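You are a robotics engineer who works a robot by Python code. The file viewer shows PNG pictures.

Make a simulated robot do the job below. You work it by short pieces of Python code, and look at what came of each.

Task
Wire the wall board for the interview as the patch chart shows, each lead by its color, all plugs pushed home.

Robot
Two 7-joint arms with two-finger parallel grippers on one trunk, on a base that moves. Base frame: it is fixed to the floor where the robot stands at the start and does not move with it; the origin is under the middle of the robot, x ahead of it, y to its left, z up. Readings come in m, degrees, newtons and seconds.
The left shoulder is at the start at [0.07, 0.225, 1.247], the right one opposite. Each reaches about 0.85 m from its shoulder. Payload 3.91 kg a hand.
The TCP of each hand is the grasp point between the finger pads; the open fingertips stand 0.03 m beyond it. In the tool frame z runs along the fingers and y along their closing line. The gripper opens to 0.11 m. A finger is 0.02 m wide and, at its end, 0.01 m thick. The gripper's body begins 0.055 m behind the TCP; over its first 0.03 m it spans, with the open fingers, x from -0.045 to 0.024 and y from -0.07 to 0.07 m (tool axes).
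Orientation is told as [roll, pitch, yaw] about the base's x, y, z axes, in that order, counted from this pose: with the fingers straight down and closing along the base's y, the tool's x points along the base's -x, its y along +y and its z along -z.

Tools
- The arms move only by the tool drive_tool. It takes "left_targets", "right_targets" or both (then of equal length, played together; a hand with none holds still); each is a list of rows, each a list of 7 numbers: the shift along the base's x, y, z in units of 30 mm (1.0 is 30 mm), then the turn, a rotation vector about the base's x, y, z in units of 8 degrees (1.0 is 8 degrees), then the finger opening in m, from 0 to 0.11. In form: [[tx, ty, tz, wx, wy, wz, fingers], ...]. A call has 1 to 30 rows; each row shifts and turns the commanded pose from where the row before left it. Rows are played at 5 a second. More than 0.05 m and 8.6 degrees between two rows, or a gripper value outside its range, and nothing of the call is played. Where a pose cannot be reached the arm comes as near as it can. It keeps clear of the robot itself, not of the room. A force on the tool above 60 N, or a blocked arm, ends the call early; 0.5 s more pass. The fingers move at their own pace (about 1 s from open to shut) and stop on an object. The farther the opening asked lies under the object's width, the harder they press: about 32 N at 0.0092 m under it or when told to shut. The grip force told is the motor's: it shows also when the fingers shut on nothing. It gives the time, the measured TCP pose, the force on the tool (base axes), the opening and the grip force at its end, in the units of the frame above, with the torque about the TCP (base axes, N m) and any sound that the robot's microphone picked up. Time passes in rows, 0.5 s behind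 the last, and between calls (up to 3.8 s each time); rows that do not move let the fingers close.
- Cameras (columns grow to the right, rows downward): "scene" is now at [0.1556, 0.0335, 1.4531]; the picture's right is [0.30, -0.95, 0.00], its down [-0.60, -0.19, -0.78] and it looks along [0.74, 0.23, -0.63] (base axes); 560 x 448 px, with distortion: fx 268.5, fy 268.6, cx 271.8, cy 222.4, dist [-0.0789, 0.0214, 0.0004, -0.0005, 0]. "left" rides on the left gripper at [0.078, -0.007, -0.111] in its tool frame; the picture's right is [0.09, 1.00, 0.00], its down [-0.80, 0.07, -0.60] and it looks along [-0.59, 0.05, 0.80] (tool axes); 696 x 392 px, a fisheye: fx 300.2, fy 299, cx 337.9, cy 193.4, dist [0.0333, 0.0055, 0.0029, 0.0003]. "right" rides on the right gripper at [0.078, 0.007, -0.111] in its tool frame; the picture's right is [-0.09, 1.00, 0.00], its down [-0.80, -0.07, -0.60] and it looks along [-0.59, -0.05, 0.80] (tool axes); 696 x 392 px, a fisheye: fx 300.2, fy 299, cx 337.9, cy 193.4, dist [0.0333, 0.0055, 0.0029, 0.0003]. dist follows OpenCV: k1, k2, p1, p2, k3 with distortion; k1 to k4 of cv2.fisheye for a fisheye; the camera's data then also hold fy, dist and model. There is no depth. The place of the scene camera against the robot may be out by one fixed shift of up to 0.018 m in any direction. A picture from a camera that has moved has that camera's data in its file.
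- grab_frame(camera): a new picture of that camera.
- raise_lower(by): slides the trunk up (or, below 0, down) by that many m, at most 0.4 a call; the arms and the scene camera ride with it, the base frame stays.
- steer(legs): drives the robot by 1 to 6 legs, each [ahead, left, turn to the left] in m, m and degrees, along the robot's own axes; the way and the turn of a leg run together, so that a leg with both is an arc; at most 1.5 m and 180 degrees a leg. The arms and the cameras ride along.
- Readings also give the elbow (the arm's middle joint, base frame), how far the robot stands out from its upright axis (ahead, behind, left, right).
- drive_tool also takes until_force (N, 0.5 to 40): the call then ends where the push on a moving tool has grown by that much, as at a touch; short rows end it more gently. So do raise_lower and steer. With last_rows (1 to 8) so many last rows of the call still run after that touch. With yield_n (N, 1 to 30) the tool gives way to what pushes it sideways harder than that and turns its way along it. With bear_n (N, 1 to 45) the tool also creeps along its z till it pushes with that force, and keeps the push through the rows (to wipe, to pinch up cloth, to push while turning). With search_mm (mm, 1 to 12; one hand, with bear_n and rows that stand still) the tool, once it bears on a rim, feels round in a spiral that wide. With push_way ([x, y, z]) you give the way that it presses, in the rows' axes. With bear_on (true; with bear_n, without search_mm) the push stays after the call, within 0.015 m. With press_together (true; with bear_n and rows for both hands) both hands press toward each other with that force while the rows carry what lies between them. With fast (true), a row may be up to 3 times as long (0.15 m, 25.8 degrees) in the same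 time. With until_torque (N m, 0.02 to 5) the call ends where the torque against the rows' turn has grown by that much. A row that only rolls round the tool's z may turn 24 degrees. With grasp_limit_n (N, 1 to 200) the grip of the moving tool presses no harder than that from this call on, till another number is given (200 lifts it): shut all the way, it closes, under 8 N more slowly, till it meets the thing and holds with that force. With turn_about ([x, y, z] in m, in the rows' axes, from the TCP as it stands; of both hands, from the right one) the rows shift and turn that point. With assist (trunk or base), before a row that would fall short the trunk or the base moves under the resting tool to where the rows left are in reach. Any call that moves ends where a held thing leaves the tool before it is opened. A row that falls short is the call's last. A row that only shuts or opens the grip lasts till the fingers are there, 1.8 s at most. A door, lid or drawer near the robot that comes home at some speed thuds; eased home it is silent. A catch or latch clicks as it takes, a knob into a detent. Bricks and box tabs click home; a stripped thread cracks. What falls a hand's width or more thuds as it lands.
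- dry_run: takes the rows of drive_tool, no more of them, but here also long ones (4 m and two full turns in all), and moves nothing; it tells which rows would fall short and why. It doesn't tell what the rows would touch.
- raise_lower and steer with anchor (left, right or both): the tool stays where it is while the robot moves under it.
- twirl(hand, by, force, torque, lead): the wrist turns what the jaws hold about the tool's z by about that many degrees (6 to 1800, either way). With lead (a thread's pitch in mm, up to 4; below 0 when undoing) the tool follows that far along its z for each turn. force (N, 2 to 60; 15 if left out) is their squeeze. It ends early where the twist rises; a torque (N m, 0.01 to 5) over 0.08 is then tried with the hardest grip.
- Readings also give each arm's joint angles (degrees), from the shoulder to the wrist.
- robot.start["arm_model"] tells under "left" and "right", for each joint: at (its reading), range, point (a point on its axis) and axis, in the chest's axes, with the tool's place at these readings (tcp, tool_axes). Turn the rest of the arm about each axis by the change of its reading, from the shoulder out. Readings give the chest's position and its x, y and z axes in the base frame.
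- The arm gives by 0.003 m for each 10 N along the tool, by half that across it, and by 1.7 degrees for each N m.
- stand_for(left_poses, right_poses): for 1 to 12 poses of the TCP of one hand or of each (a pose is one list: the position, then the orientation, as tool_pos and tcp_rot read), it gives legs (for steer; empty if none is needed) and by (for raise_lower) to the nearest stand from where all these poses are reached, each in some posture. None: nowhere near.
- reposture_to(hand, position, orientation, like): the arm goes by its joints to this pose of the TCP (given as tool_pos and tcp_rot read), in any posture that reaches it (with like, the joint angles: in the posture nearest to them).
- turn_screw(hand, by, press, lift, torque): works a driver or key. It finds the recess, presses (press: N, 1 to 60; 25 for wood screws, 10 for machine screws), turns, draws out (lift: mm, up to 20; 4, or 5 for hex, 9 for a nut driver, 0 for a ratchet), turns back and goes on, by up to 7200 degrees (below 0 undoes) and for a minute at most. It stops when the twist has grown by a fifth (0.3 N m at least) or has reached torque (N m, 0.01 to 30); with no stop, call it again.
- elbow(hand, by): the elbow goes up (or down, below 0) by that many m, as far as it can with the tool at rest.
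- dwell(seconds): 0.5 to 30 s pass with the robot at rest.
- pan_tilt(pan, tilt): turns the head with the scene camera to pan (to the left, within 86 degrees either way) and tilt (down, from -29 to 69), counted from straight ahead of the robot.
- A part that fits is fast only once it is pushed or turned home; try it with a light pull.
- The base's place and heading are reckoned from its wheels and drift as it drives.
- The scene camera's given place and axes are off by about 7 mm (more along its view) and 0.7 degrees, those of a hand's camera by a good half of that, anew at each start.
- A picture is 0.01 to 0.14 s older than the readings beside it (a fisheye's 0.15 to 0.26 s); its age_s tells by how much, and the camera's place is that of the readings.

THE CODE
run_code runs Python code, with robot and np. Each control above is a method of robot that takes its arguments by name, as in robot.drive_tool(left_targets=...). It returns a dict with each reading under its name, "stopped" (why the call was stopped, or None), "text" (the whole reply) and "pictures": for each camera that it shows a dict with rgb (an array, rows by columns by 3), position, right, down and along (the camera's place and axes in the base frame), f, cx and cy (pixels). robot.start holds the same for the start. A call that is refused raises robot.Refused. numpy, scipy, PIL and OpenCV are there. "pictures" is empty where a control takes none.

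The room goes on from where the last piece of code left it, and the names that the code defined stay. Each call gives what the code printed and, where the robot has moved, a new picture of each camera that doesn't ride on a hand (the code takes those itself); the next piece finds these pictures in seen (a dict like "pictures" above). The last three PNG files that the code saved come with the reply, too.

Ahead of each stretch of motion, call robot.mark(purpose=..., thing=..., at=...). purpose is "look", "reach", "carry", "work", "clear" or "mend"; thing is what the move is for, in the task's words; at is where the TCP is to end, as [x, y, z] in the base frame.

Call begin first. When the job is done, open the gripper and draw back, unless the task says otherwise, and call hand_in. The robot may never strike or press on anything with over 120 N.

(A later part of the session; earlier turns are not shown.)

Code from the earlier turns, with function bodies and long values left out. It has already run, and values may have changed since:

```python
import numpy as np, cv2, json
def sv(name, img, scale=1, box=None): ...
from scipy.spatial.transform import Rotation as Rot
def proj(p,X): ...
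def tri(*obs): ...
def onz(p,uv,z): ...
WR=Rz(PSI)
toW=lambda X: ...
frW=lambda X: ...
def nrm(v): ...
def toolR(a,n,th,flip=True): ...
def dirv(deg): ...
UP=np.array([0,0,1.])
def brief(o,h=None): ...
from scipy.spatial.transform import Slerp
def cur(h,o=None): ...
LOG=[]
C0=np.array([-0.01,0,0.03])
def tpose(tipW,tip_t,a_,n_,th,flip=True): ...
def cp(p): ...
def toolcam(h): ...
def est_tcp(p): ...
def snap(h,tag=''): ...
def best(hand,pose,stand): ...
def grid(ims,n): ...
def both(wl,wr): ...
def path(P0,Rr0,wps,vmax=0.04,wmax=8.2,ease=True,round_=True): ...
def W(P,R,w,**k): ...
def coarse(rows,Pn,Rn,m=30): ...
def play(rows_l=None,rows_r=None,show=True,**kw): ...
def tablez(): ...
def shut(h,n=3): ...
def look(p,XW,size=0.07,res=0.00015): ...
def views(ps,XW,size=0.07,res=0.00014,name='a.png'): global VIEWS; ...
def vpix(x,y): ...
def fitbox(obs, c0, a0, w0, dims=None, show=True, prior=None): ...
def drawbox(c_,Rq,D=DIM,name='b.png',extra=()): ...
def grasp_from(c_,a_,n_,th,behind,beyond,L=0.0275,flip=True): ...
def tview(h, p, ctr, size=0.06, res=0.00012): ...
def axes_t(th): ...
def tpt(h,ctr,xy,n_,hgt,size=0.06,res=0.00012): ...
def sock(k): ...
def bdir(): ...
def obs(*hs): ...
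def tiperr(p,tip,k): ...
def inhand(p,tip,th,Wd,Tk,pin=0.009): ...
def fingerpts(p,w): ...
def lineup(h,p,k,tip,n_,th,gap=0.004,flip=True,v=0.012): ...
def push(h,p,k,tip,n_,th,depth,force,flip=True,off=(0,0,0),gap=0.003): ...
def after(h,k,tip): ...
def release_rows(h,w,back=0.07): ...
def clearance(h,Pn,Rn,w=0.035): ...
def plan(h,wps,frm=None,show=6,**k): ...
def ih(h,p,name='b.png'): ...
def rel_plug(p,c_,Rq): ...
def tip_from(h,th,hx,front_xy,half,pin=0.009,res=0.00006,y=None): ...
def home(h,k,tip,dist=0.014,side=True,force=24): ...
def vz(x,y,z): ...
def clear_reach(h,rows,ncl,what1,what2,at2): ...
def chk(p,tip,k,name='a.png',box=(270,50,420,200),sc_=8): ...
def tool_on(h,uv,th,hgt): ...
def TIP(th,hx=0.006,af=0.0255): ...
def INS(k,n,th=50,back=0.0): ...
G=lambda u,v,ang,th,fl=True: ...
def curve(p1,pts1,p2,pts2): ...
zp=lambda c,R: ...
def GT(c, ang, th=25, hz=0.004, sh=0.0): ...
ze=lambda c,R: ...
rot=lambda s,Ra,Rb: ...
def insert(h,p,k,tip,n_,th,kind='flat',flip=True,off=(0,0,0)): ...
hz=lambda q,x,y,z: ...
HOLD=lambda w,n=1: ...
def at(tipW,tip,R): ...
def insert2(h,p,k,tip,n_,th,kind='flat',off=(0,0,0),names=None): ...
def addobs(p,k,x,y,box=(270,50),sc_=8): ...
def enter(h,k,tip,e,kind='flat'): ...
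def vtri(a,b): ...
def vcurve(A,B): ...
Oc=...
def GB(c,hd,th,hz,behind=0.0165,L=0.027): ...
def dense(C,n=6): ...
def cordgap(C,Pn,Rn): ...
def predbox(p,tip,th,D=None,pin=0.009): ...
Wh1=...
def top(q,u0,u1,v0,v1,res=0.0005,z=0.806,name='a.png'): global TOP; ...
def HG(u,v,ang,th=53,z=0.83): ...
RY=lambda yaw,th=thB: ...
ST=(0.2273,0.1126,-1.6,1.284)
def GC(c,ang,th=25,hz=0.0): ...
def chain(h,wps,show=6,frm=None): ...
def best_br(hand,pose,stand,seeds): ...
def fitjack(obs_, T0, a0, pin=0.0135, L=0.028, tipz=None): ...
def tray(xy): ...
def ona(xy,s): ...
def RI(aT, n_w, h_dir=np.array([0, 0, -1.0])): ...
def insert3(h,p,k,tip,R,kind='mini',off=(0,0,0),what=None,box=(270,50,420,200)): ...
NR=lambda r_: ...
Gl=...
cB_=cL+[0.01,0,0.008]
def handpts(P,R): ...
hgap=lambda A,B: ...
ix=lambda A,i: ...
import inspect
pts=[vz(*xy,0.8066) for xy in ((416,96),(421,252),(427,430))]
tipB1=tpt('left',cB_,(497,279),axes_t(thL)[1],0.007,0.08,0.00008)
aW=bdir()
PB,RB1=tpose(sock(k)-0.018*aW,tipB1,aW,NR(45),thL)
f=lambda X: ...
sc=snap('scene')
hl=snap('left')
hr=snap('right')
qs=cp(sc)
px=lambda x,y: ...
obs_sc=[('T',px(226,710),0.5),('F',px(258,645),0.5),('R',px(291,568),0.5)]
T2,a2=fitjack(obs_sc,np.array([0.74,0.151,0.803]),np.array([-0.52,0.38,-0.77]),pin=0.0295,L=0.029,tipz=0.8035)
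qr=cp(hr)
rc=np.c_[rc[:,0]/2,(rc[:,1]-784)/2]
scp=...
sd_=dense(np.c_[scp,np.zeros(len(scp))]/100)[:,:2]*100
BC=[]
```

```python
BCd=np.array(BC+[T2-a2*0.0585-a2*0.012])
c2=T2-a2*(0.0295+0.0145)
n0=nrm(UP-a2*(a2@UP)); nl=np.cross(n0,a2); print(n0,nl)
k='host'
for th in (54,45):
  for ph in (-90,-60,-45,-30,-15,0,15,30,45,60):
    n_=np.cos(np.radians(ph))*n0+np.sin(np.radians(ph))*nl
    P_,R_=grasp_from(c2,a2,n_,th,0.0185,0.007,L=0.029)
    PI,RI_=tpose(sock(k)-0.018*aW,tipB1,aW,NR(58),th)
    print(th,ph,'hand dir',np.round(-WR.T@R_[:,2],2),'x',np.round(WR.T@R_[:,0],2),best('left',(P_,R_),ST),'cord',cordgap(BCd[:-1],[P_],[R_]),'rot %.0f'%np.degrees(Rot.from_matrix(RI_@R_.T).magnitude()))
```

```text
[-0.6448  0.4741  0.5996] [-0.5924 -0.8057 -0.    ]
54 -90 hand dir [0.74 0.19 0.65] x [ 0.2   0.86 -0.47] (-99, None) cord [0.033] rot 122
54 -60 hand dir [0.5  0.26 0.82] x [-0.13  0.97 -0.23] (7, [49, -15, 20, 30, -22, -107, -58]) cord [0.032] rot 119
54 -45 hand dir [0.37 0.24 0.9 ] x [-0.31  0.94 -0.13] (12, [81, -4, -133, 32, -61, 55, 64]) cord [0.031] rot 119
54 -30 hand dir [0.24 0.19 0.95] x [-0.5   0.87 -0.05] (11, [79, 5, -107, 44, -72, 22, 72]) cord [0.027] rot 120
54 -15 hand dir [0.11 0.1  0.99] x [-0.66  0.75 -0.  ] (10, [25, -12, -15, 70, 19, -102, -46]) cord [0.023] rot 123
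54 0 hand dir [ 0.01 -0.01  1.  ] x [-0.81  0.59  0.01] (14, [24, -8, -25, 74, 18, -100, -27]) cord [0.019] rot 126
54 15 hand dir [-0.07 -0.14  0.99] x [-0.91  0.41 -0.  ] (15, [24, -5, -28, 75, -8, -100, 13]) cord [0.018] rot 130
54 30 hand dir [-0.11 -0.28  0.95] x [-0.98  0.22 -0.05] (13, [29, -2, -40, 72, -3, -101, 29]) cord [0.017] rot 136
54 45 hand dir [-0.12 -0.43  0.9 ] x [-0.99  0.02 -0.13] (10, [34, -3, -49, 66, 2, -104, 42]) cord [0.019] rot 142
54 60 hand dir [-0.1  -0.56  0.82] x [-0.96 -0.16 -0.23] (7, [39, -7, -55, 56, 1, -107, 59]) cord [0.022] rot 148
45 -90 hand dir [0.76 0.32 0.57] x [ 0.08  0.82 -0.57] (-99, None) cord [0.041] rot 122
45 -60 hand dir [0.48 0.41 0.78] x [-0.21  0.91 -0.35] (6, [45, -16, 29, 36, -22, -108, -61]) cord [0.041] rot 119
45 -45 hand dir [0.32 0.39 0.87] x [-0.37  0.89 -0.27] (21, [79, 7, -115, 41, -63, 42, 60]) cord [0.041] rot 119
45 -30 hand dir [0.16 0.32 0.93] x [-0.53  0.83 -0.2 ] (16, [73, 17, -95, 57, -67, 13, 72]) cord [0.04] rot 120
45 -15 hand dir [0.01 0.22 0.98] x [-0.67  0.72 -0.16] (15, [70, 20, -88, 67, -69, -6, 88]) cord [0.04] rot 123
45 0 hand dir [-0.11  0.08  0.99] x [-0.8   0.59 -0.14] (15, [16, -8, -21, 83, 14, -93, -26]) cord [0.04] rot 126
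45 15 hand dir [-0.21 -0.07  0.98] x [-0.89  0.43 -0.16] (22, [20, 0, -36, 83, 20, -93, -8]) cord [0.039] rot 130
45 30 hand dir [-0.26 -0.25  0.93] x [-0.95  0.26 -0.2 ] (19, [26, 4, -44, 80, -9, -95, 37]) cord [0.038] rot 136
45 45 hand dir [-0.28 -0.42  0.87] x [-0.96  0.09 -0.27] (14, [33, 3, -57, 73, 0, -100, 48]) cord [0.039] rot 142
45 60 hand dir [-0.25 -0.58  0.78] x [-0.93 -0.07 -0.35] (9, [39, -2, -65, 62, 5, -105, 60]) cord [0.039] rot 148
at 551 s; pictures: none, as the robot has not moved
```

```python
print([j['range'] for j in robot.start['arm_model']['left']['joints']] if 'joints' in robot.start['arm_model']['left'] else robot.start['arm_model']['left'].keys())
Pc,Rc=cur('left')
for th2,ph in ((42,-10),(36,-15),(36,0)):
    n2=np.cos(np.radians(ph))*n0+np.sin(np.radians(ph))*nl
    PG,RG=grasp_from(c2,a2,n2,th2,0.0195,0.010,L=0.029)
    print(th2,ph,np.round(-WR.T@RG[:,2],2),toW(PG))
    Pp=PG-0.055*RG[:,2]
    Rm=Slerp([0,1],Rot.from_matrix(np.array([Rc,RG])))(0.55).as_matrix()
    wps=[W(Pc,Rc,0.03,n=3),W(Pc-0.03*Rc[:,2],Rc,0.03,v=0.012),W(Pc-0.08*Rc[:,2],Rc,0.03,v=0.025),W(frW(np.array([0.745,0.19,1.08])),Rm,0.04),W(PG-0.11*RG[:,2],RG,0.04),W(Pp,RG,0.04,v=0.025)]
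    rows,Pn,Rn=chain('left',wps+[W(PG,RG,0.04)],show=3); clearance('left',Pn,Rn,0.04); print(cordgap(BCd[2:-1],Pn,Rn))
```

```text
dict_keys(['at', 'range', 'point', 'axis', 'slides', 'tcp', 'tool_axes'])
42 -10 [-0.07  0.21  0.97] [0.7578 0.1425 0.864 ]
27 every row is in reach
0 [ 96  38 -84 102 -42 -32 -14] 0.0 elb [0.56 0.49 1.31]
3 [ 89  37 -76 101 -45 -34 -18] 0.0 elb [0.56 0.48 1.28]
6 [ 87  41 -70 109 -52 -36 -15] 0.0 elb [0.55 0.5  1.28]
9 [ 90  44 -69 117 -65 -37   8] 0.0 elb [0.54 0.51 1.29]
12 [ 96  41 -81 118 -75 -35  42] 0.0 elb [0.55 0.5  1.31]
15 [100  39 -92 116 -77 -27  69] 0.0 elb [0.55 0.49 1.32]
18 [ 99  36 -97 109 -75 -17  86] 0.0 elb [0.56 0.48 1.32]
21 [ 93  33 -98  99 -72  -7  98] 0.0 elb [0.57 0.46 1.29]
24 [ 85  31 -96  88 -69  -1 105] 0.0 elb [0.57 0.45 1.26]
27 [ 73  24 -94  75 -62  -8  96] 0.0 elb [0.57 0.42 1.2 ]
clear: body-board 0.058 (row 0), fingers-board 0.006, body-table 0.106, fingers-table 0.030
[0.032 0.032 0.032 0.032 0.032 0.032 0.032 0.042 0.051 0.045 0.041 0.049 0.058 0.069 0.081 0.092 0.103 0.106 0.104 0.099 0.092 0.085 0.078 0.07
 0.058 0.045 0.04  0.04 ]
36 -15 [-0.1   0.33  0.94] [0.7569 0.1455 0.862 ]
27 every row is in reach
0 [ 96  38 -84 102 -42 -32 -14] 0.0 elb [0.56 0.49 1.31]
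3 [ 89  37 -76 101 -45 -34 -18] 0.0 elb [0.56 0.48 1.28]
6 [ 87  41 -70 109 -52 -36 -15] 0.0 elb [0.55 0.5  1.28]
9 [ 89  44 -69 117 -64 -36   7] 0.0 elb [0.54 0.51 1.29]
12 [ 94  43 -78 118 -73 -34  38] 0.0 elb [0.54 0.51 1.3 ]
15 [ 96  43 -87 117 -74 -27  62] 0.0 elb [0.54 0.51 1.31]
18 [ 93  42 -91 111 -71 -18  78] 0.0 elb [0.54 0.5  1.29]
21 [ 87  41 -91 102 -68  -8  90] 0.0 elb [0.55 0.5  1.27]
24 [ 79  38 -90  92 -65  -2  96] 0.0 elb [0.55 0.49 1.23]
27 [ 68  30 -89  79 -58  -8  88] 0.0 elb [0.56 0.45 1.18]
clear: body-board 0.058 (row 0), fingers-board 0.006, body-table 0.095, fingers-table 0.026
[0.032 0.032 0.032 0.032 0.032 0.032 0.032 0.041 0.052 0.045 0.041 0.048 0.058 0.068 0.079 0.09  0.101 0.105 0.105 0.102 0.097 0.092 0.086 0.079
 0.066 0.052 0.045 0.045]
36 0 [-0.24  0.17  0.96] [0.7534 0.1416 0.8624]
27 every row is in reach
0 [ 96  38 -84 102 -42 -32 -14] 0.0 elb [0.56 0.49 1.31]
3 [ 89  37 -76 101 -45 -34 -18] 0.0 elb [0.56 0.48 1.28]
6 [ 87  41 -70 109 -52 -35 -14] 0.0 elb [0.55 0.5  1.28]
9 [ 89  44 -69 118 -64 -38   8] 0.0 elb [0.54 0.51 1.28]
12 [ 92  42 -79 120 -74 -40  43] 0.0 elb [0.54 0.5  1.3 ]
15 [ 96  40 -90 119 -77 -35  72] 0.0 elb [0.55 0.5  1.31]
18 [ 96  37 -95 115 -75 -28  94] 0.0 elb [0.56 0.48 1.3 ]
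21 [ 90  35 -96 107 -72 -20 110] 0.0 elb [0.56 0.47 1.28]
24 [ 81  34 -93  99 -68 -17 117] 0.0 elb [0.56 0.47 1.24]
27 [ 67  27 -89  84 -60 -24 103] 0.0 elb [0.56 0.44 1.18]
clear: body-board 0.058 (row 0), fingers-board 0.006, body-table 0.108, fingers-table 0.031
[0.032 0.032 0.032 0.032 0.032 0.032 0.032 0.042 0.051 0.045 0.042 0.049 0.059 0.071 0.082 0.094 0.106 0.109 0.106 0.1   0.095 0.089 0.084 0.077
 0.066 0.051 0.045 0.045]
at 551 s; pictures: scene
```

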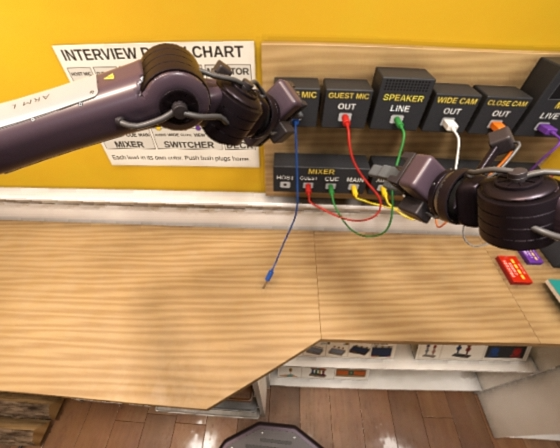

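```python
Pr,Rr_=cur('right'); t=toolcam('right')
def rpix(P,R,XW): return np.round(proj(t,(frW(XW)-P)@R))
for pos,yaw,ln,th in (((0.63,-0.12,1.10),12,-25,62),((0.62,-0.10,1.06),20,-20,64),((0.62,-0.12,1.05),25,-15,66),((0.60,-0.12,1.05),20,-25,62)):
    a_=dirv(yaw); n_=np.cos(np.radians(ln))*UP+np.sin(np.radians(ln))*np.cross(UP,a_)
    R_=WR@toolR(a_,n_,th); P_=frW(np.array(pos))
    print(pos,[rpix(P_,R_,X) for X in (sock('host'),sock('host')-0.06*aW,T2,T2-0.0585*a2,sock('hostmic'))],best('right',(P_,R_),ST),np.degrees(Rot.from_matrix(R_@Rr_.T).magnitude()).round())
```

```text
(0.63, -0.12, 1.1) [array([256.,  40.]), array([244.,  69.]), array([299., 200.]), array([295., 175.]), array([171., -55.])] (-99, None) 16.0
(0.62, -0.1, 1.06) [array([274.,  -6.]), array([256.,  20.]), array([292., 174.]), array([292., 146.]), array([ 201., -123.])] (0, [-38, 31, 25, 144, -45, -18, -109]) 24.0
(0.62, -0.12, 1.05) [array([277., -16.]), array([255.,   7.]), array([274., 165.]), array([277., 136.]), array([ 219., -138.])] (3, [-39, 31, 29, 140, -46, -10, -118]) 31.0
(0.6, -0.12, 1.05) [array([268., -19.]), array([251.,   7.]), array([299., 154.]), array([297., 126.]), array([ 186., -122.])] (1, [-41, 28, 33, 143, -52, -10, -106]) 21.0
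at 551 s; pictures: none, as the robot has not moved
```

```python
import itertools
res=[]
for u_,v_,z_,yaw,ln,th in itertools.product((0.66,0.69),(-0.10,-0.15),(1.06,1.10,1.14),(5,20,35),(-35,-20,-5),(50,58,66)):
    a_=dirv(yaw); n_=np.cos(np.radians(ln))*UP+np.sin(np.radians(ln))*np.cross(UP,a_)
    R_=WR@toolR(a_,n_,th); P_=frW(np.array([u_,v_,z_]))
    h1,h2,p1,p2=[rpix(P_,R_,X) for X in (sock('host'),sock('host')-0.06*aW,T2,T2-0.0585*a2)]
    if h1[1]>20 and (h2[1]<120 or h2[0]<270) and p1[1]<200 and p1[0]<262 and p2[0]<272:
        res.append((np.degrees(Rot.from_matrix(R_@Rr_.T).magnitude()).round(),(u_,v_,z_,yaw,ln,th),h1,h2,p1,p2,P_,R_))
res.sort(key=lambda r:r[0])
for r in res[:14]: print(r[:6],best('right',r[6:],ST))
```

```text
(np.float64(19.0), (0.66, -0.15, 1.1, 5, -20, 50), array([193.,  35.]), array([183.,  71.]), array([255., 189.]), array([248., 167.])) (3, [-23, 62, 29, 141, -57, -22, -64])
(np.float64(33.0), (0.66, -0.1, 1.14, 5, -5, 50), array([201.,  24.]), array([190.,  60.]), array([230., 190.]), array([230., 167.])) (-99, None)
(np.float64(33.0), (0.66, -0.15, 1.14, 5, -5, 50), array([171.,  33.]), array([159.,  68.]), array([207., 190.]), array([205., 168.])) (-99, None)
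(np.float64(37.0), (0.66, -0.1, 1.14, 20, -5, 58), array([263.,  21.]), array([243.,  51.]), array([251., 186.]), array([256., 163.])) (-99, None)
(np.float64(37.0), (0.66, -0.15, 1.14, 20, -5, 58), array([234.,  22.]), array([214.,  51.]), array([229., 180.]), array([232., 158.])) (1, [9, -12, 10, 142, 63, -112, 95])
(np.float64(37.0), (0.69, -0.15, 1.14, 20, -5, 58), array([224.,  36.]), array([203.,  67.]), array([223., 194.]), array([226., 173.])) (6, [-17, 67, 27, 137, -53, -18, -83])
(np.float64(45.0), (0.66, -0.15, 1.14, 35, -5, 66), array([298.,  29.]), array([272.,  51.]), array([260., 179.]), array([268., 158.])) (8, [-26, 52, 39, 136, -55, 1, -105])
(np.float64(45.0), (0.69, -0.15, 1.14, 35, -5, 66), array([285.,  39.]), array([259.,  63.]), array([251., 191.]), array([258., 170.])) (13, [-21, 59, 31, 131, -49, 0, -104])
at 551 s; pictures: none, as the robot has not moved
```

```python
th2,ph=40,-10
n2=np.cos(np.radians(ph))*n0+np.sin(np.radians(ph))*nl
PG,RG=grasp_from(c2,a2,n2,th2,0.0195,0.010,L=0.029)
Pc,Rc=cur('left'); Rm=Slerp([0,1],Rot.from_matrix(np.array([Rc,RG])))(0.55).as_matrix()
wps=[W(Pc,Rc,0.03,n=3),W(Pc-0.03*Rc[:,2],Rc,0.03,v=0.012),W(Pc-0.08*Rc[:,2],Rc,0.03,v=0.025),W(frW(np.array([0.745,0.19,1.08])),Rm,0.04),W(PG-0.11*RG[:,2],RG,0.04),W(PG-0.05*RG[:,2],RG,0.04,v=0.025)]
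rows,Pn,Rn=chain('left',wps,show=0)
a_=dirv(33); n_=np.cos(np.radians(-8))*UP+np.sin(np.radians(-8))*np.cross(UP,a_); RRest=WR@toolR(a_,n_,66); PRest=frW(np.array([0.685,-0.15,1.135]))
rr,Pnr,Rnr=chain('right',[W(PRest,RRest,0.04,n=8)],show=2)
print(cordgap(Gl,Pnr,Rnr),cordgap(Wh1,Pnr,Rnr),cordgap(Oc,Pnr,Rnr),len(rr))
ok=len(rr)<=8 and min(cordgap(Gl,Pnr,Rnr).min(),cordgap(Wh1,Pnr,Rnr).min())>0.015
if ok:
    robot.mark(purpose='clear',thing='blue plug in HOST MIC OUT',at=list(map(float,Pc-0.08*Rc[:,2])))
    o=play(rows_l=rows[:8],rows_r=rr,show=False)
    if not o['stopped']:
        robot.mark(purpose='reach',thing='second plug of the blue lead',at=list(map(float,PG)))
        o=play(rows_l=rows[8:],show=False)
    brief(o)
    hl,hr=obs('left','right'); sc=snap('scene'); views([cp(hl),cp(hr)],T2-a2*0.035,0.11,0.00016); sv('b.png',np.vstack([hl['rgb'],hr['rgb']]),2)
```

```text
26 every row is in reach
8 every row is in reach
0 [ 41  63 -25 133 -57 -31 -33] 0.0 elb [ 0.39 -0.39  1.18]
2 [ 31  77 -23 135 -40 -22 -48] 0.0 elb [ 0.33 -0.42  1.22]
4 [ 21  93 -24 137 -21 -13 -59] 0.0 elb [ 0.29 -0.42  1.29]
6 [ 20 104 -33 136  -6  -4 -71] 0.0 elb [ 0.27 -0.42  1.34]
8 [ 22 109 -42 135   2   4 -83] 0.0 elb [ 0.26 -0.41  1.37]
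[0.066 0.065 0.065 0.067 0.069 0.074 0.079 0.084 0.091] [0.151 0.144 0.139 0.136 0.133 0.13  0.126 0.122 0.118] [0.203 0.194 0.186 0.179 0.172 0.165 0.159 0.152 0.147] 8
t=557.9 stopped=None
 left W=[0.7499 0.1565 0.9123] rpy=[-6.3, -13.7, -29.5] F=[-0.2 -0.1 -0.7] M=[0.   0.01 0.01] w=0.0403 g=0.3 q=[78, 30, -95, 86, -63, -6, 102]
 right W=[ 0.6845 -0.1495  1.1357] rpy=[-18.9, 64.9, -150.9] F=[ 0.8 -0.5  0.4] M=[ 0.01  0.01 -0.04] w=0.0395 g=0.1 q=[14, 114, -38, 135, 9, 4, -82]
 left joints allow a turn about the tool's z of: [300.0, -80.0]
[[], ['host']]
at 558 s; pictures: scene, a.png, b.png
```

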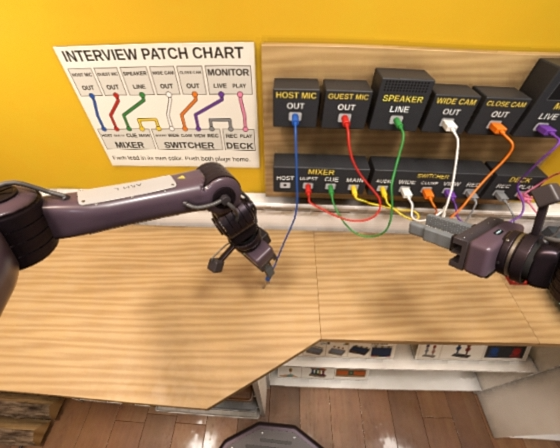

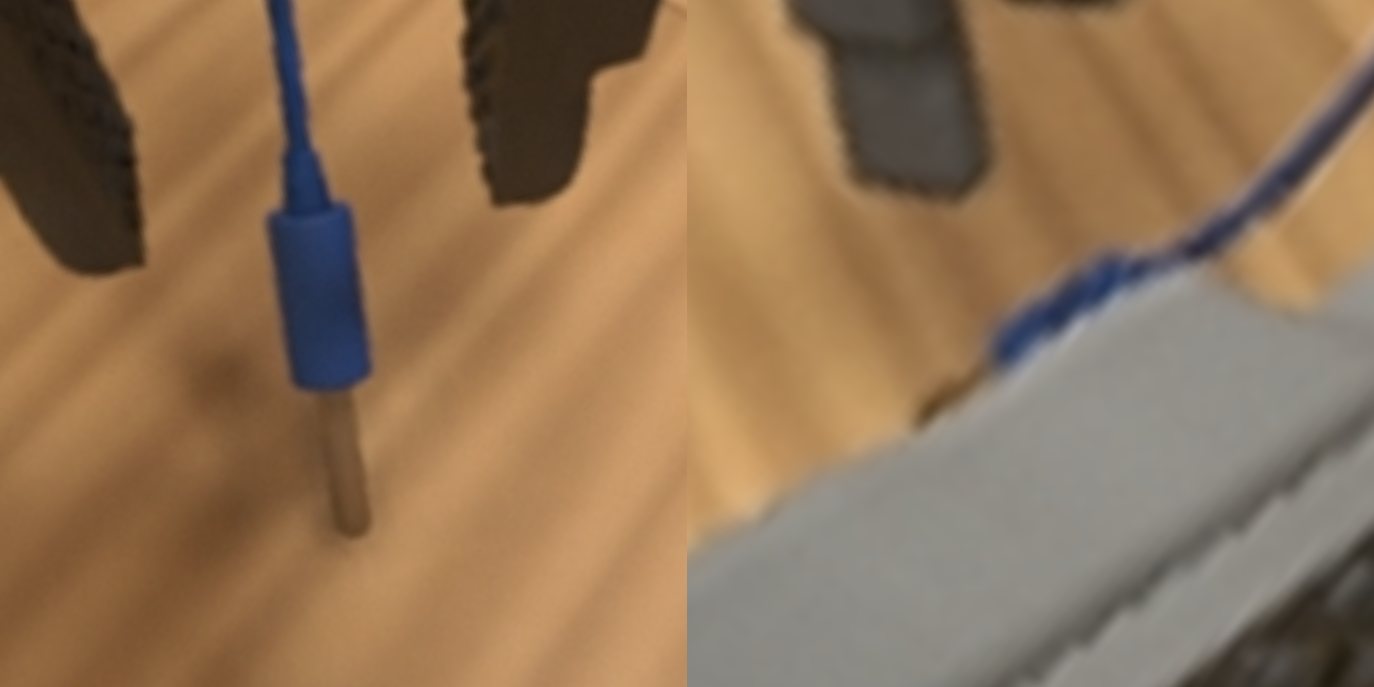

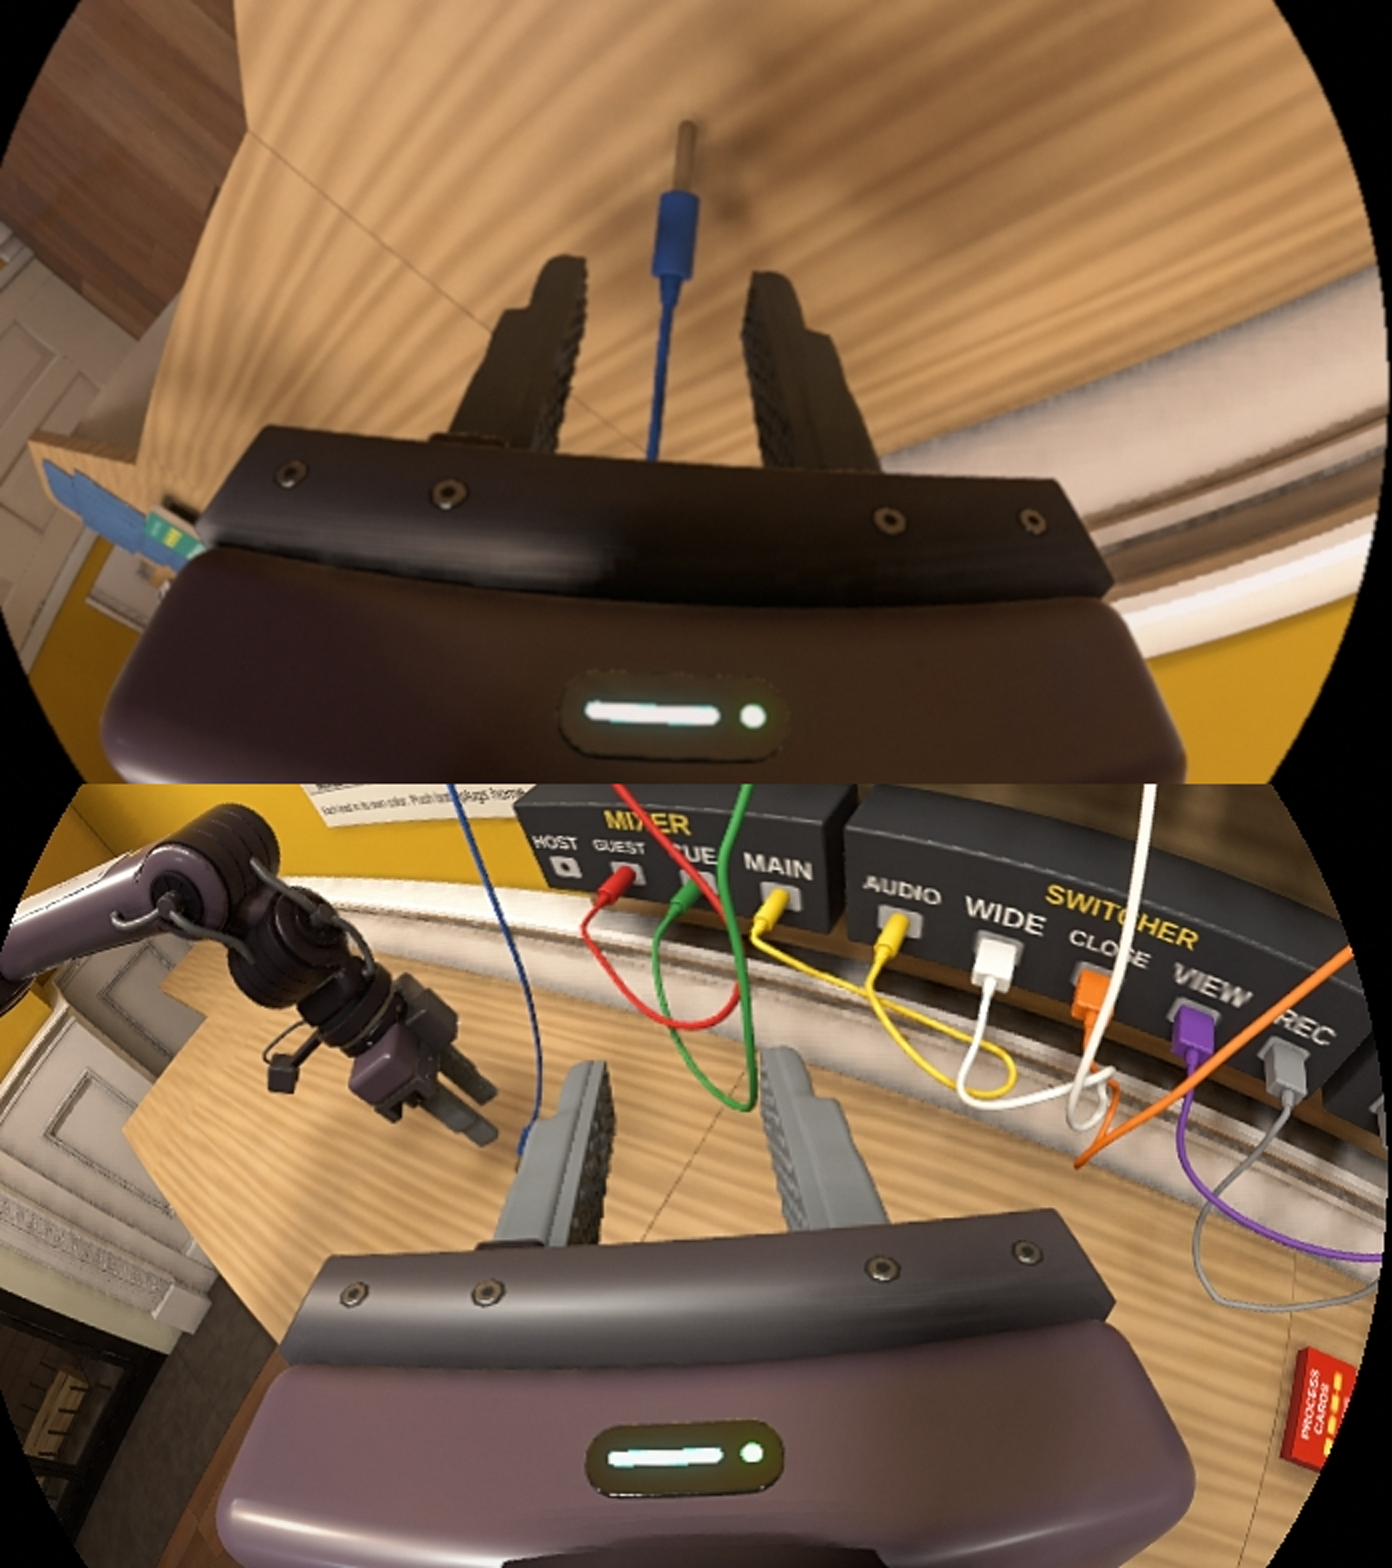

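```python
ob=[('T',vpix(353,535),0.4),('F',vpix(331,376),0.5),('R',vpix(309,214),0.5),('T',vpix(918,422),0.7),('F',vpix(1012,365),0.8),('R',vpix(1128,290),0.8)]
T3,a3=fitjack(ob,T2,a2,pin=0.0295,L=0.029,tipz=0.8035)
fitjack(ob[:3],T2,a2,pin=0.0295,L=0.029,tipz=0.8035); fitjack(ob,T2,a2,pin=0.0295,L=0.029)
c3=T3-a3*(0.0295+0.0145)
PG,RG=grasp_from(c3,a3,n2,th2,0.0195,0.010,L=0.029); Pe,Re=est_tcp(hl); print(toW(PG),(PG-Pe)@Re,np.degrees(Rot.from_matrix(RG@Re.T).magnitude()))
```

```text
tip [0.7412 0.1549 0.8017] a [-0.4433  0.363  -0.8196] res [-0.1 -0.6 -0.  -1.7 -0.4  2.8  0.3 -0.8 -0.5 -1.7 -1.7 -0.4 -2.5]
tip [0.7411 0.1552 0.8033] a [-0.4061  0.3236 -0.8546] res [-0.1  0.7  0.2 -2.4 -0.1  1.6 -0.3]
tip [0.7419 0.1541 0.7999] a [-0.443   0.363  -0.8198] res [-0.  -0.1  0.1 -2.  -0.2  1.6  1.6 -0.3  0.6 -1.2 -0.6  0.1]
[0.7575 0.1449 0.8624] [-0.0012  0.0021  0.0508] 2.6157003117232094
at 558 s; pictures: none, as the robot has not moved
```

```python
robot.mark(purpose='reach',thing='second plug of the blue lead',at=list(map(float,PG)))
rows,Pn,Rn=path(Pe,Re,[W(PG-0.015*RG[:,2],RG,0.032,v=0.018),W(PG,RG,0.028,v=0.008)])
o=play(rows_l=rows)
hl,hr=obs('left','right'); Pe,Re=est_tcp(hl); print((PG-Pe)@Re); views([cp(hl),cp(hr)],T3-a3*0.035,0.11,0.00016)
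```

```text
t=559.0 stopped=None
 left W=[0.756  0.1435 0.863 ] rpy=[-4.4, -15.0, -31.1] F=[ 0.3 -0.1  1.3] M=[0.01 0.03 0.01] w=0.0286 g=0.0 q=[74, 27, -98, 81, -57, -10, 97]
 left joints allow a turn about the tool's z of: [300.0, -110.0]
[[], ['host']]
[-0.0002  0.0015  0.0002]
at 559 s; pictures: scene, a.png
```

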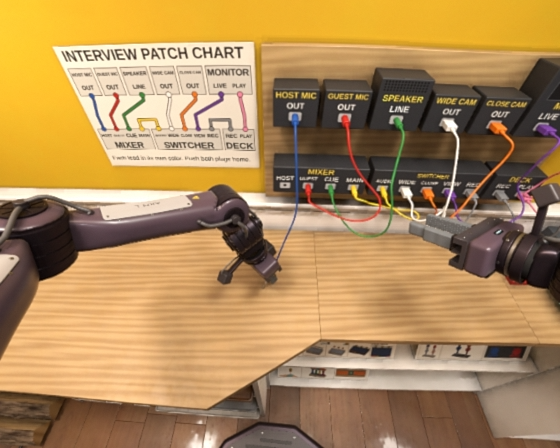

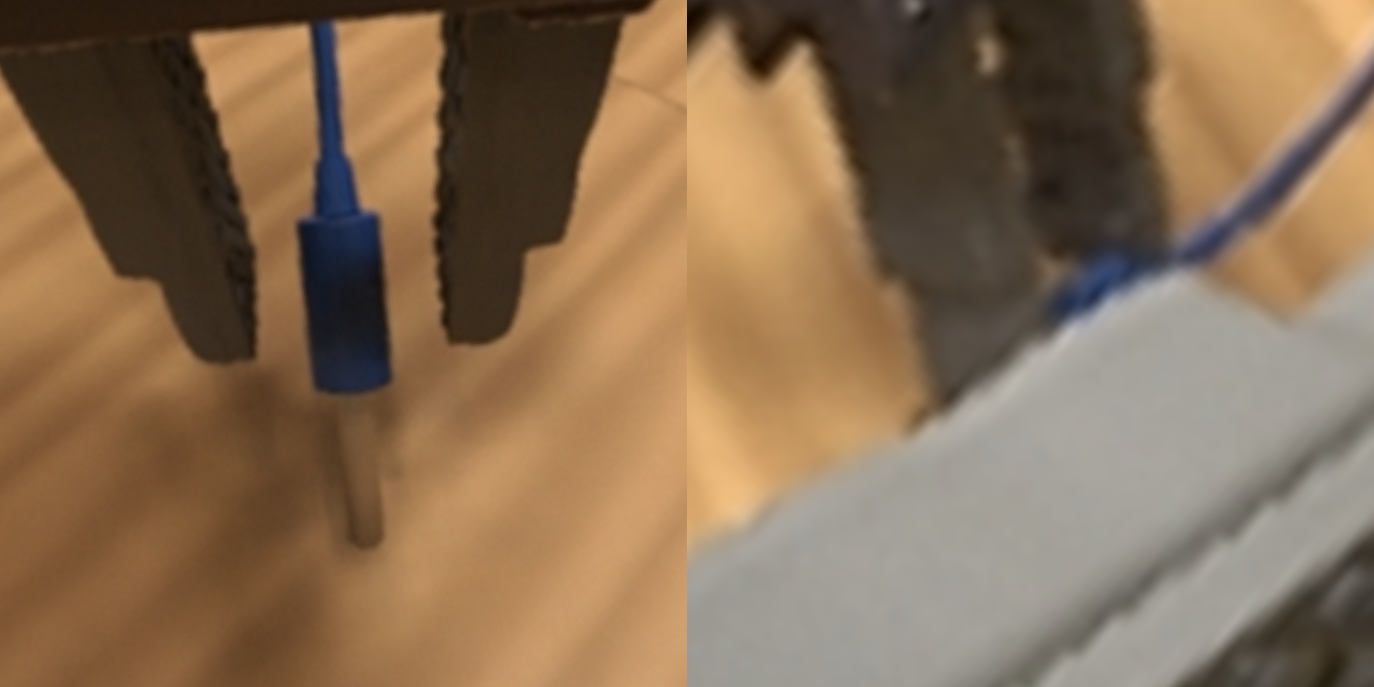

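```python
ob2=[('T',vpix(366,545),0.4),('F',vpix(352,384),0.5),('R',vpix(339,220),0.5)]
for o_ in (ob[:3]+ob2,ob+ob2):
    T4,a4=fitjack(o_,T3,a3,pin=0.0295,L=0.029)
    Tt=(frW(T4)-Pe)@Re; at_=frW(a4)@Re; nt_=nrm(np.array([at_[2],0,-at_[0]]))
    print('tip in tool',Tt,'axis',at_,'theta',np.degrees(np.arctan2(at_[2],at_[0])),'beyond',(Tt-C0)@nt_,'behind',(Tt-C0)@at_-0.0295)
```

```text
tip [0.7439 0.1506 0.7912] a [-0.5408  0.4701 -0.6976] res [-1.8 -0.4 -1.5 -0.7 -1.4  0.2  1.5  0.4  0.9  0.4  1.3 -0.4]
tip in tool [0.0315 0.0012 0.0657] axis [ 0.8717 -0.0052  0.4901] theta 29.346890392280994 beyond -0.010800323678874893 behind 0.02417294732173334
tip [0.7423 0.1527 0.7963] a [-0.4444  0.3655 -0.8178] res [-1.8 -1.4 -1.2 -4.3 -1.5 -2.3  3.6  1.1  2.5  0.1  1.5  1.6  1.7  0.7  1.2 -0.2  1.3  5.2]
tip in tool [0.0327 0.0011 0.0601] axis [ 0.7657 -0.0003  0.6432] theta 40.02721819554734 beyond 0.004437201556282776 behind 0.022580144272254063
at 559 s; pictures: none, as the robot has not moved
```

```python
hl0=hl; hl,hr=obs('left','right'); Pe,Re=est_tcp(hl); print((PG-Pe)@Re, hl['age_s'],hl0['age_s'], np.array(hl['position'])-np.array(hl0['position']))
def ovl(q,ctr,size,res,segs):
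    im,X=look(q,ctr,size,res); im=np.clip(im*1.35,0,255).astype(np.uint8).copy(); n=im.shape[0]
    ex=(X[0,-1]-X[0,0])/(n-1); ey=(X[-1,0]-X[0,0])/(n-1); o_=toW(q['position']); nn=np.cross(ex,ey)
    def f(Y):
        d=Y-o_; Z=o_+d*((X[0,0]-o_)@nn)/(d@nn)-X[0,0]; return (int(round(Z@ex/(ex@ex))),int(round(Z@ey/(ey@ey))))
    for pts_,col in segs:
        for A_,B_ in zip(pts_[:-1],pts_[1:]): cv2.line(im,f(A_),f(B_),col,1)
    return im
def jack_segs(T,a,col=(0,255,0)):
    b1=nrm(np.cross(a,[0,0,1.])); b2=np.cross(a,b1); ring=lambda s,r:[T-a*s+r*(np.cos(x)*b1+np.sin(x)*b2) for x in np.linspace(0,2*np.pi,25)]
    return [([T,T-a*0.0585],col),(ring(0.0295,0.00665),col),(ring(0.0585,0.00665),col),(ring(0.003,0.003),col)]
fing=lambda P,R,y:([toW(P+R@np.array(p)) for p in ((-.01,y,0),(-.01,y,.03),(.01,y,.03),(.01,y,0))],(255,0,0))
segs=jack_segs(T3,a3)+[fing(Pe,Re,y) for y in (-0.014,0.014)]
sv('a.png',np.hstack([ovl(cp(p),T3-a3*0.035,0.09,0.00011,segs) for p in (hl,hr)]))
```

```text
[[], ['host']]
[-0.0002  0.0015  0.0002] 0.187 0.187 [0. 0. 0.]
at 559 s; pictures: a.png
```

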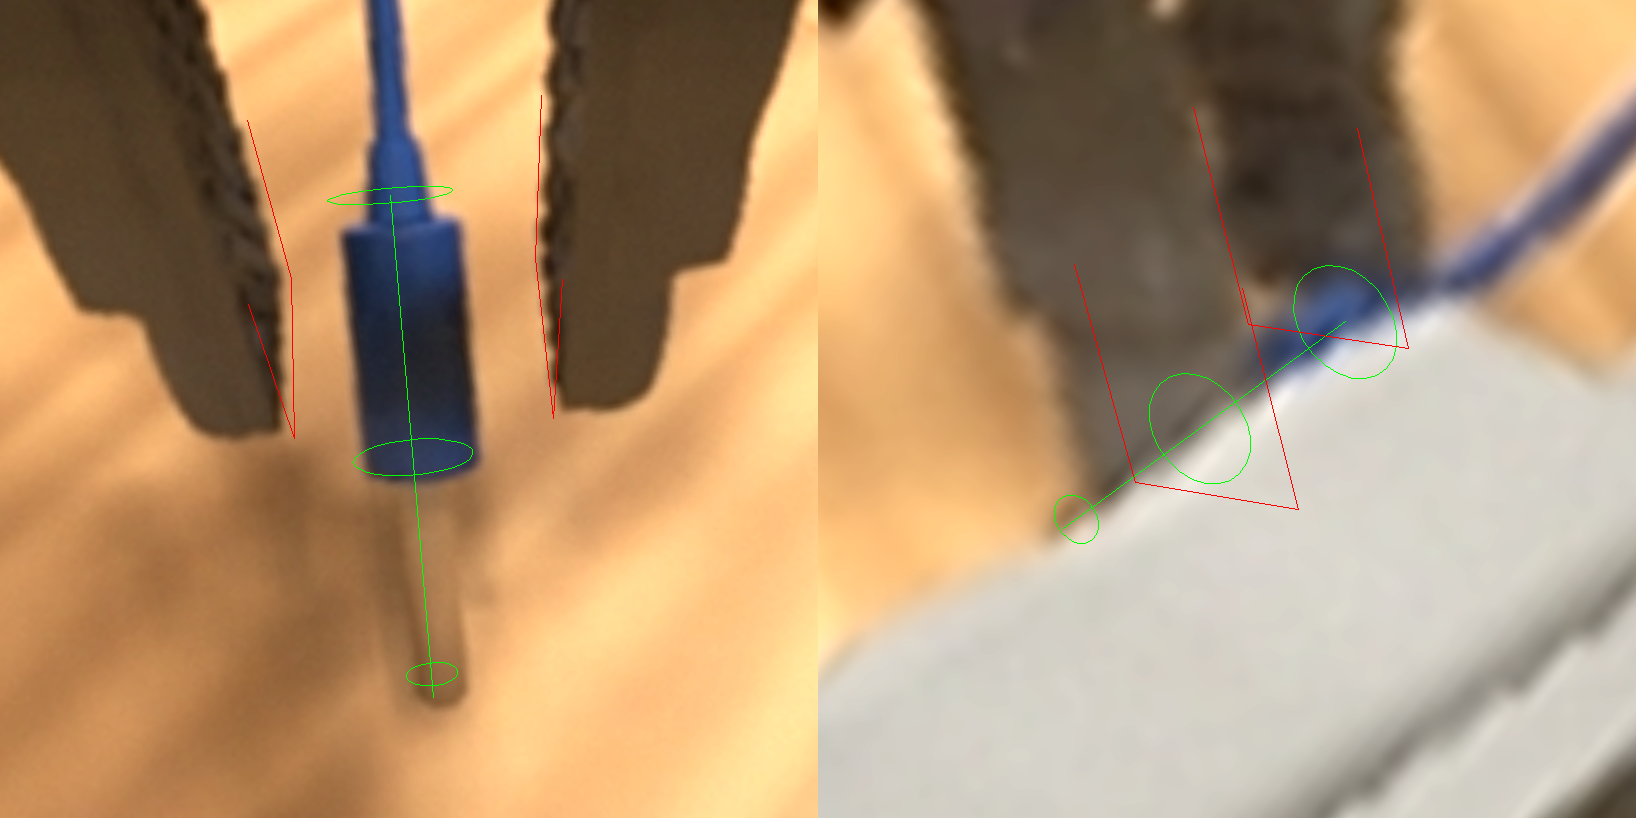

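```python
ls=[p for p in LOG[-40:] if p['cam']=='left']
for p in ls[-12:]: print(p['id'],toW(est_tcp(p)[0]))
pb=[p for p in ls if abs(toW(est_tcp(p)[0])[1]-0.5075)<0.002][0]
ab=nrm(pts[0]-pts[2]); sv('a.png',ovl(cp(pb),pts[0]-ab*0.035,0.09,0.00011,jack_segs(pts[0]+[0,0,0.001],ab)))
```

```text
368 [0.8698 0.0643 1.0452]
370 [0.7224 0.5357 0.853 ]
372 [0.7237 0.5086 0.8266]
373 [0.7231 0.5081 0.8263]
374 [0.822  0.1027 1.2266]
377 [0.8338 0.1024 1.2276]
378 [0.8574 0.1035 1.2281]
379 [0.8695 0.1033 1.2289]
381 [0.8695 0.1033 1.2289]
383 [0.7503 0.1564 0.9115]
386 [0.7563 0.144  0.8627]
388 [0.7563 0.144  0.8627]
at 559 s; pictures: a.png
```

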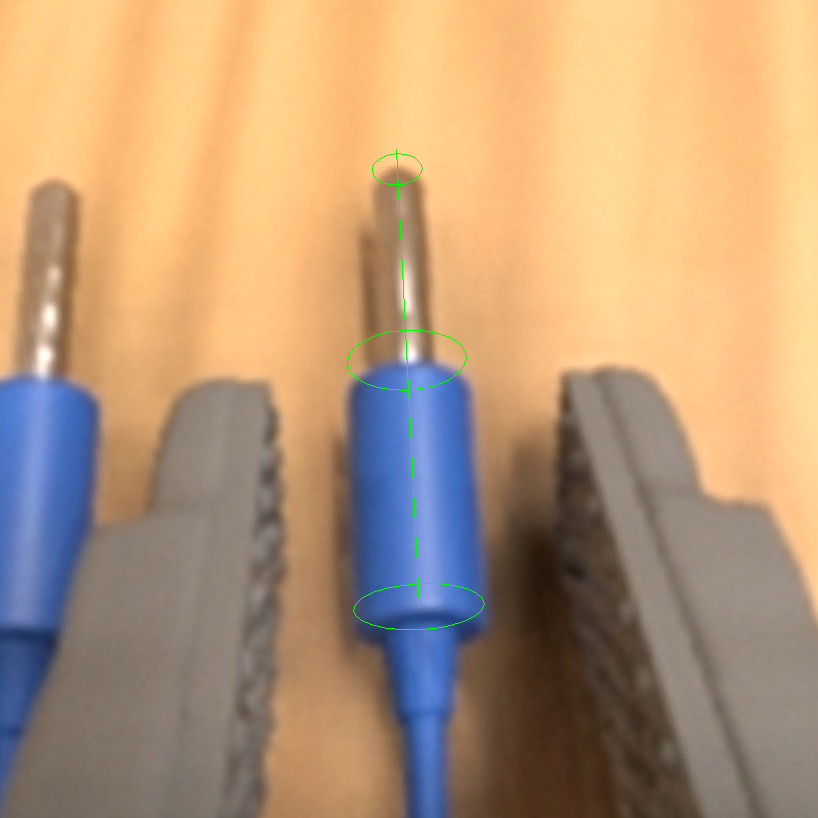

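```python
aT,nT=axes_t(40); d=Re@(-nT*0.0045+aT*0.0015+np.array([0,0.001,0]))
o=play(rows_l=[list(map(float,np.r_[d/0.03,0,0,0,0.028]))]+HOLD(0.0,4))
hl,hr=obs('left','right'); Pe,Re=est_tcp(hl)
p373=[p for p in LOG if p['id']==373][0]
sv('b.png',np.hstack([np.clip(tview('left',p,cB_,0.08,0.00008)[0]*g,0,255).astype(np.uint8) for p,g in ((hl,1.4),(p373,1.))]))
segs=jack_segs(T3,a3)+[fing(Pe,Re,y) for y in (-0.0066,0.0066)]
sv('a.png',np.hstack([ovl(cp(p),T3-a3*0.035,0.09,0.00011,segs) for p in (hl,hr)]))
```

```text
t=560.5 stopped=None
 left W=[0.7595 0.1427 0.8582] rpy=[-4.4, -14.9, -31.1] F=[-0.  -0.2  0.4] M=[ 0.02 -0.01 -0.01] w=0.0124 g=32.1 q=[74, 26, -98, 79, -57, -10, 96]
 left joints allow a turn about the tool's z of: [300.0, -140.0]
[[], ['host']]
at 561 s; pictures: scene, b.png, a.png
```

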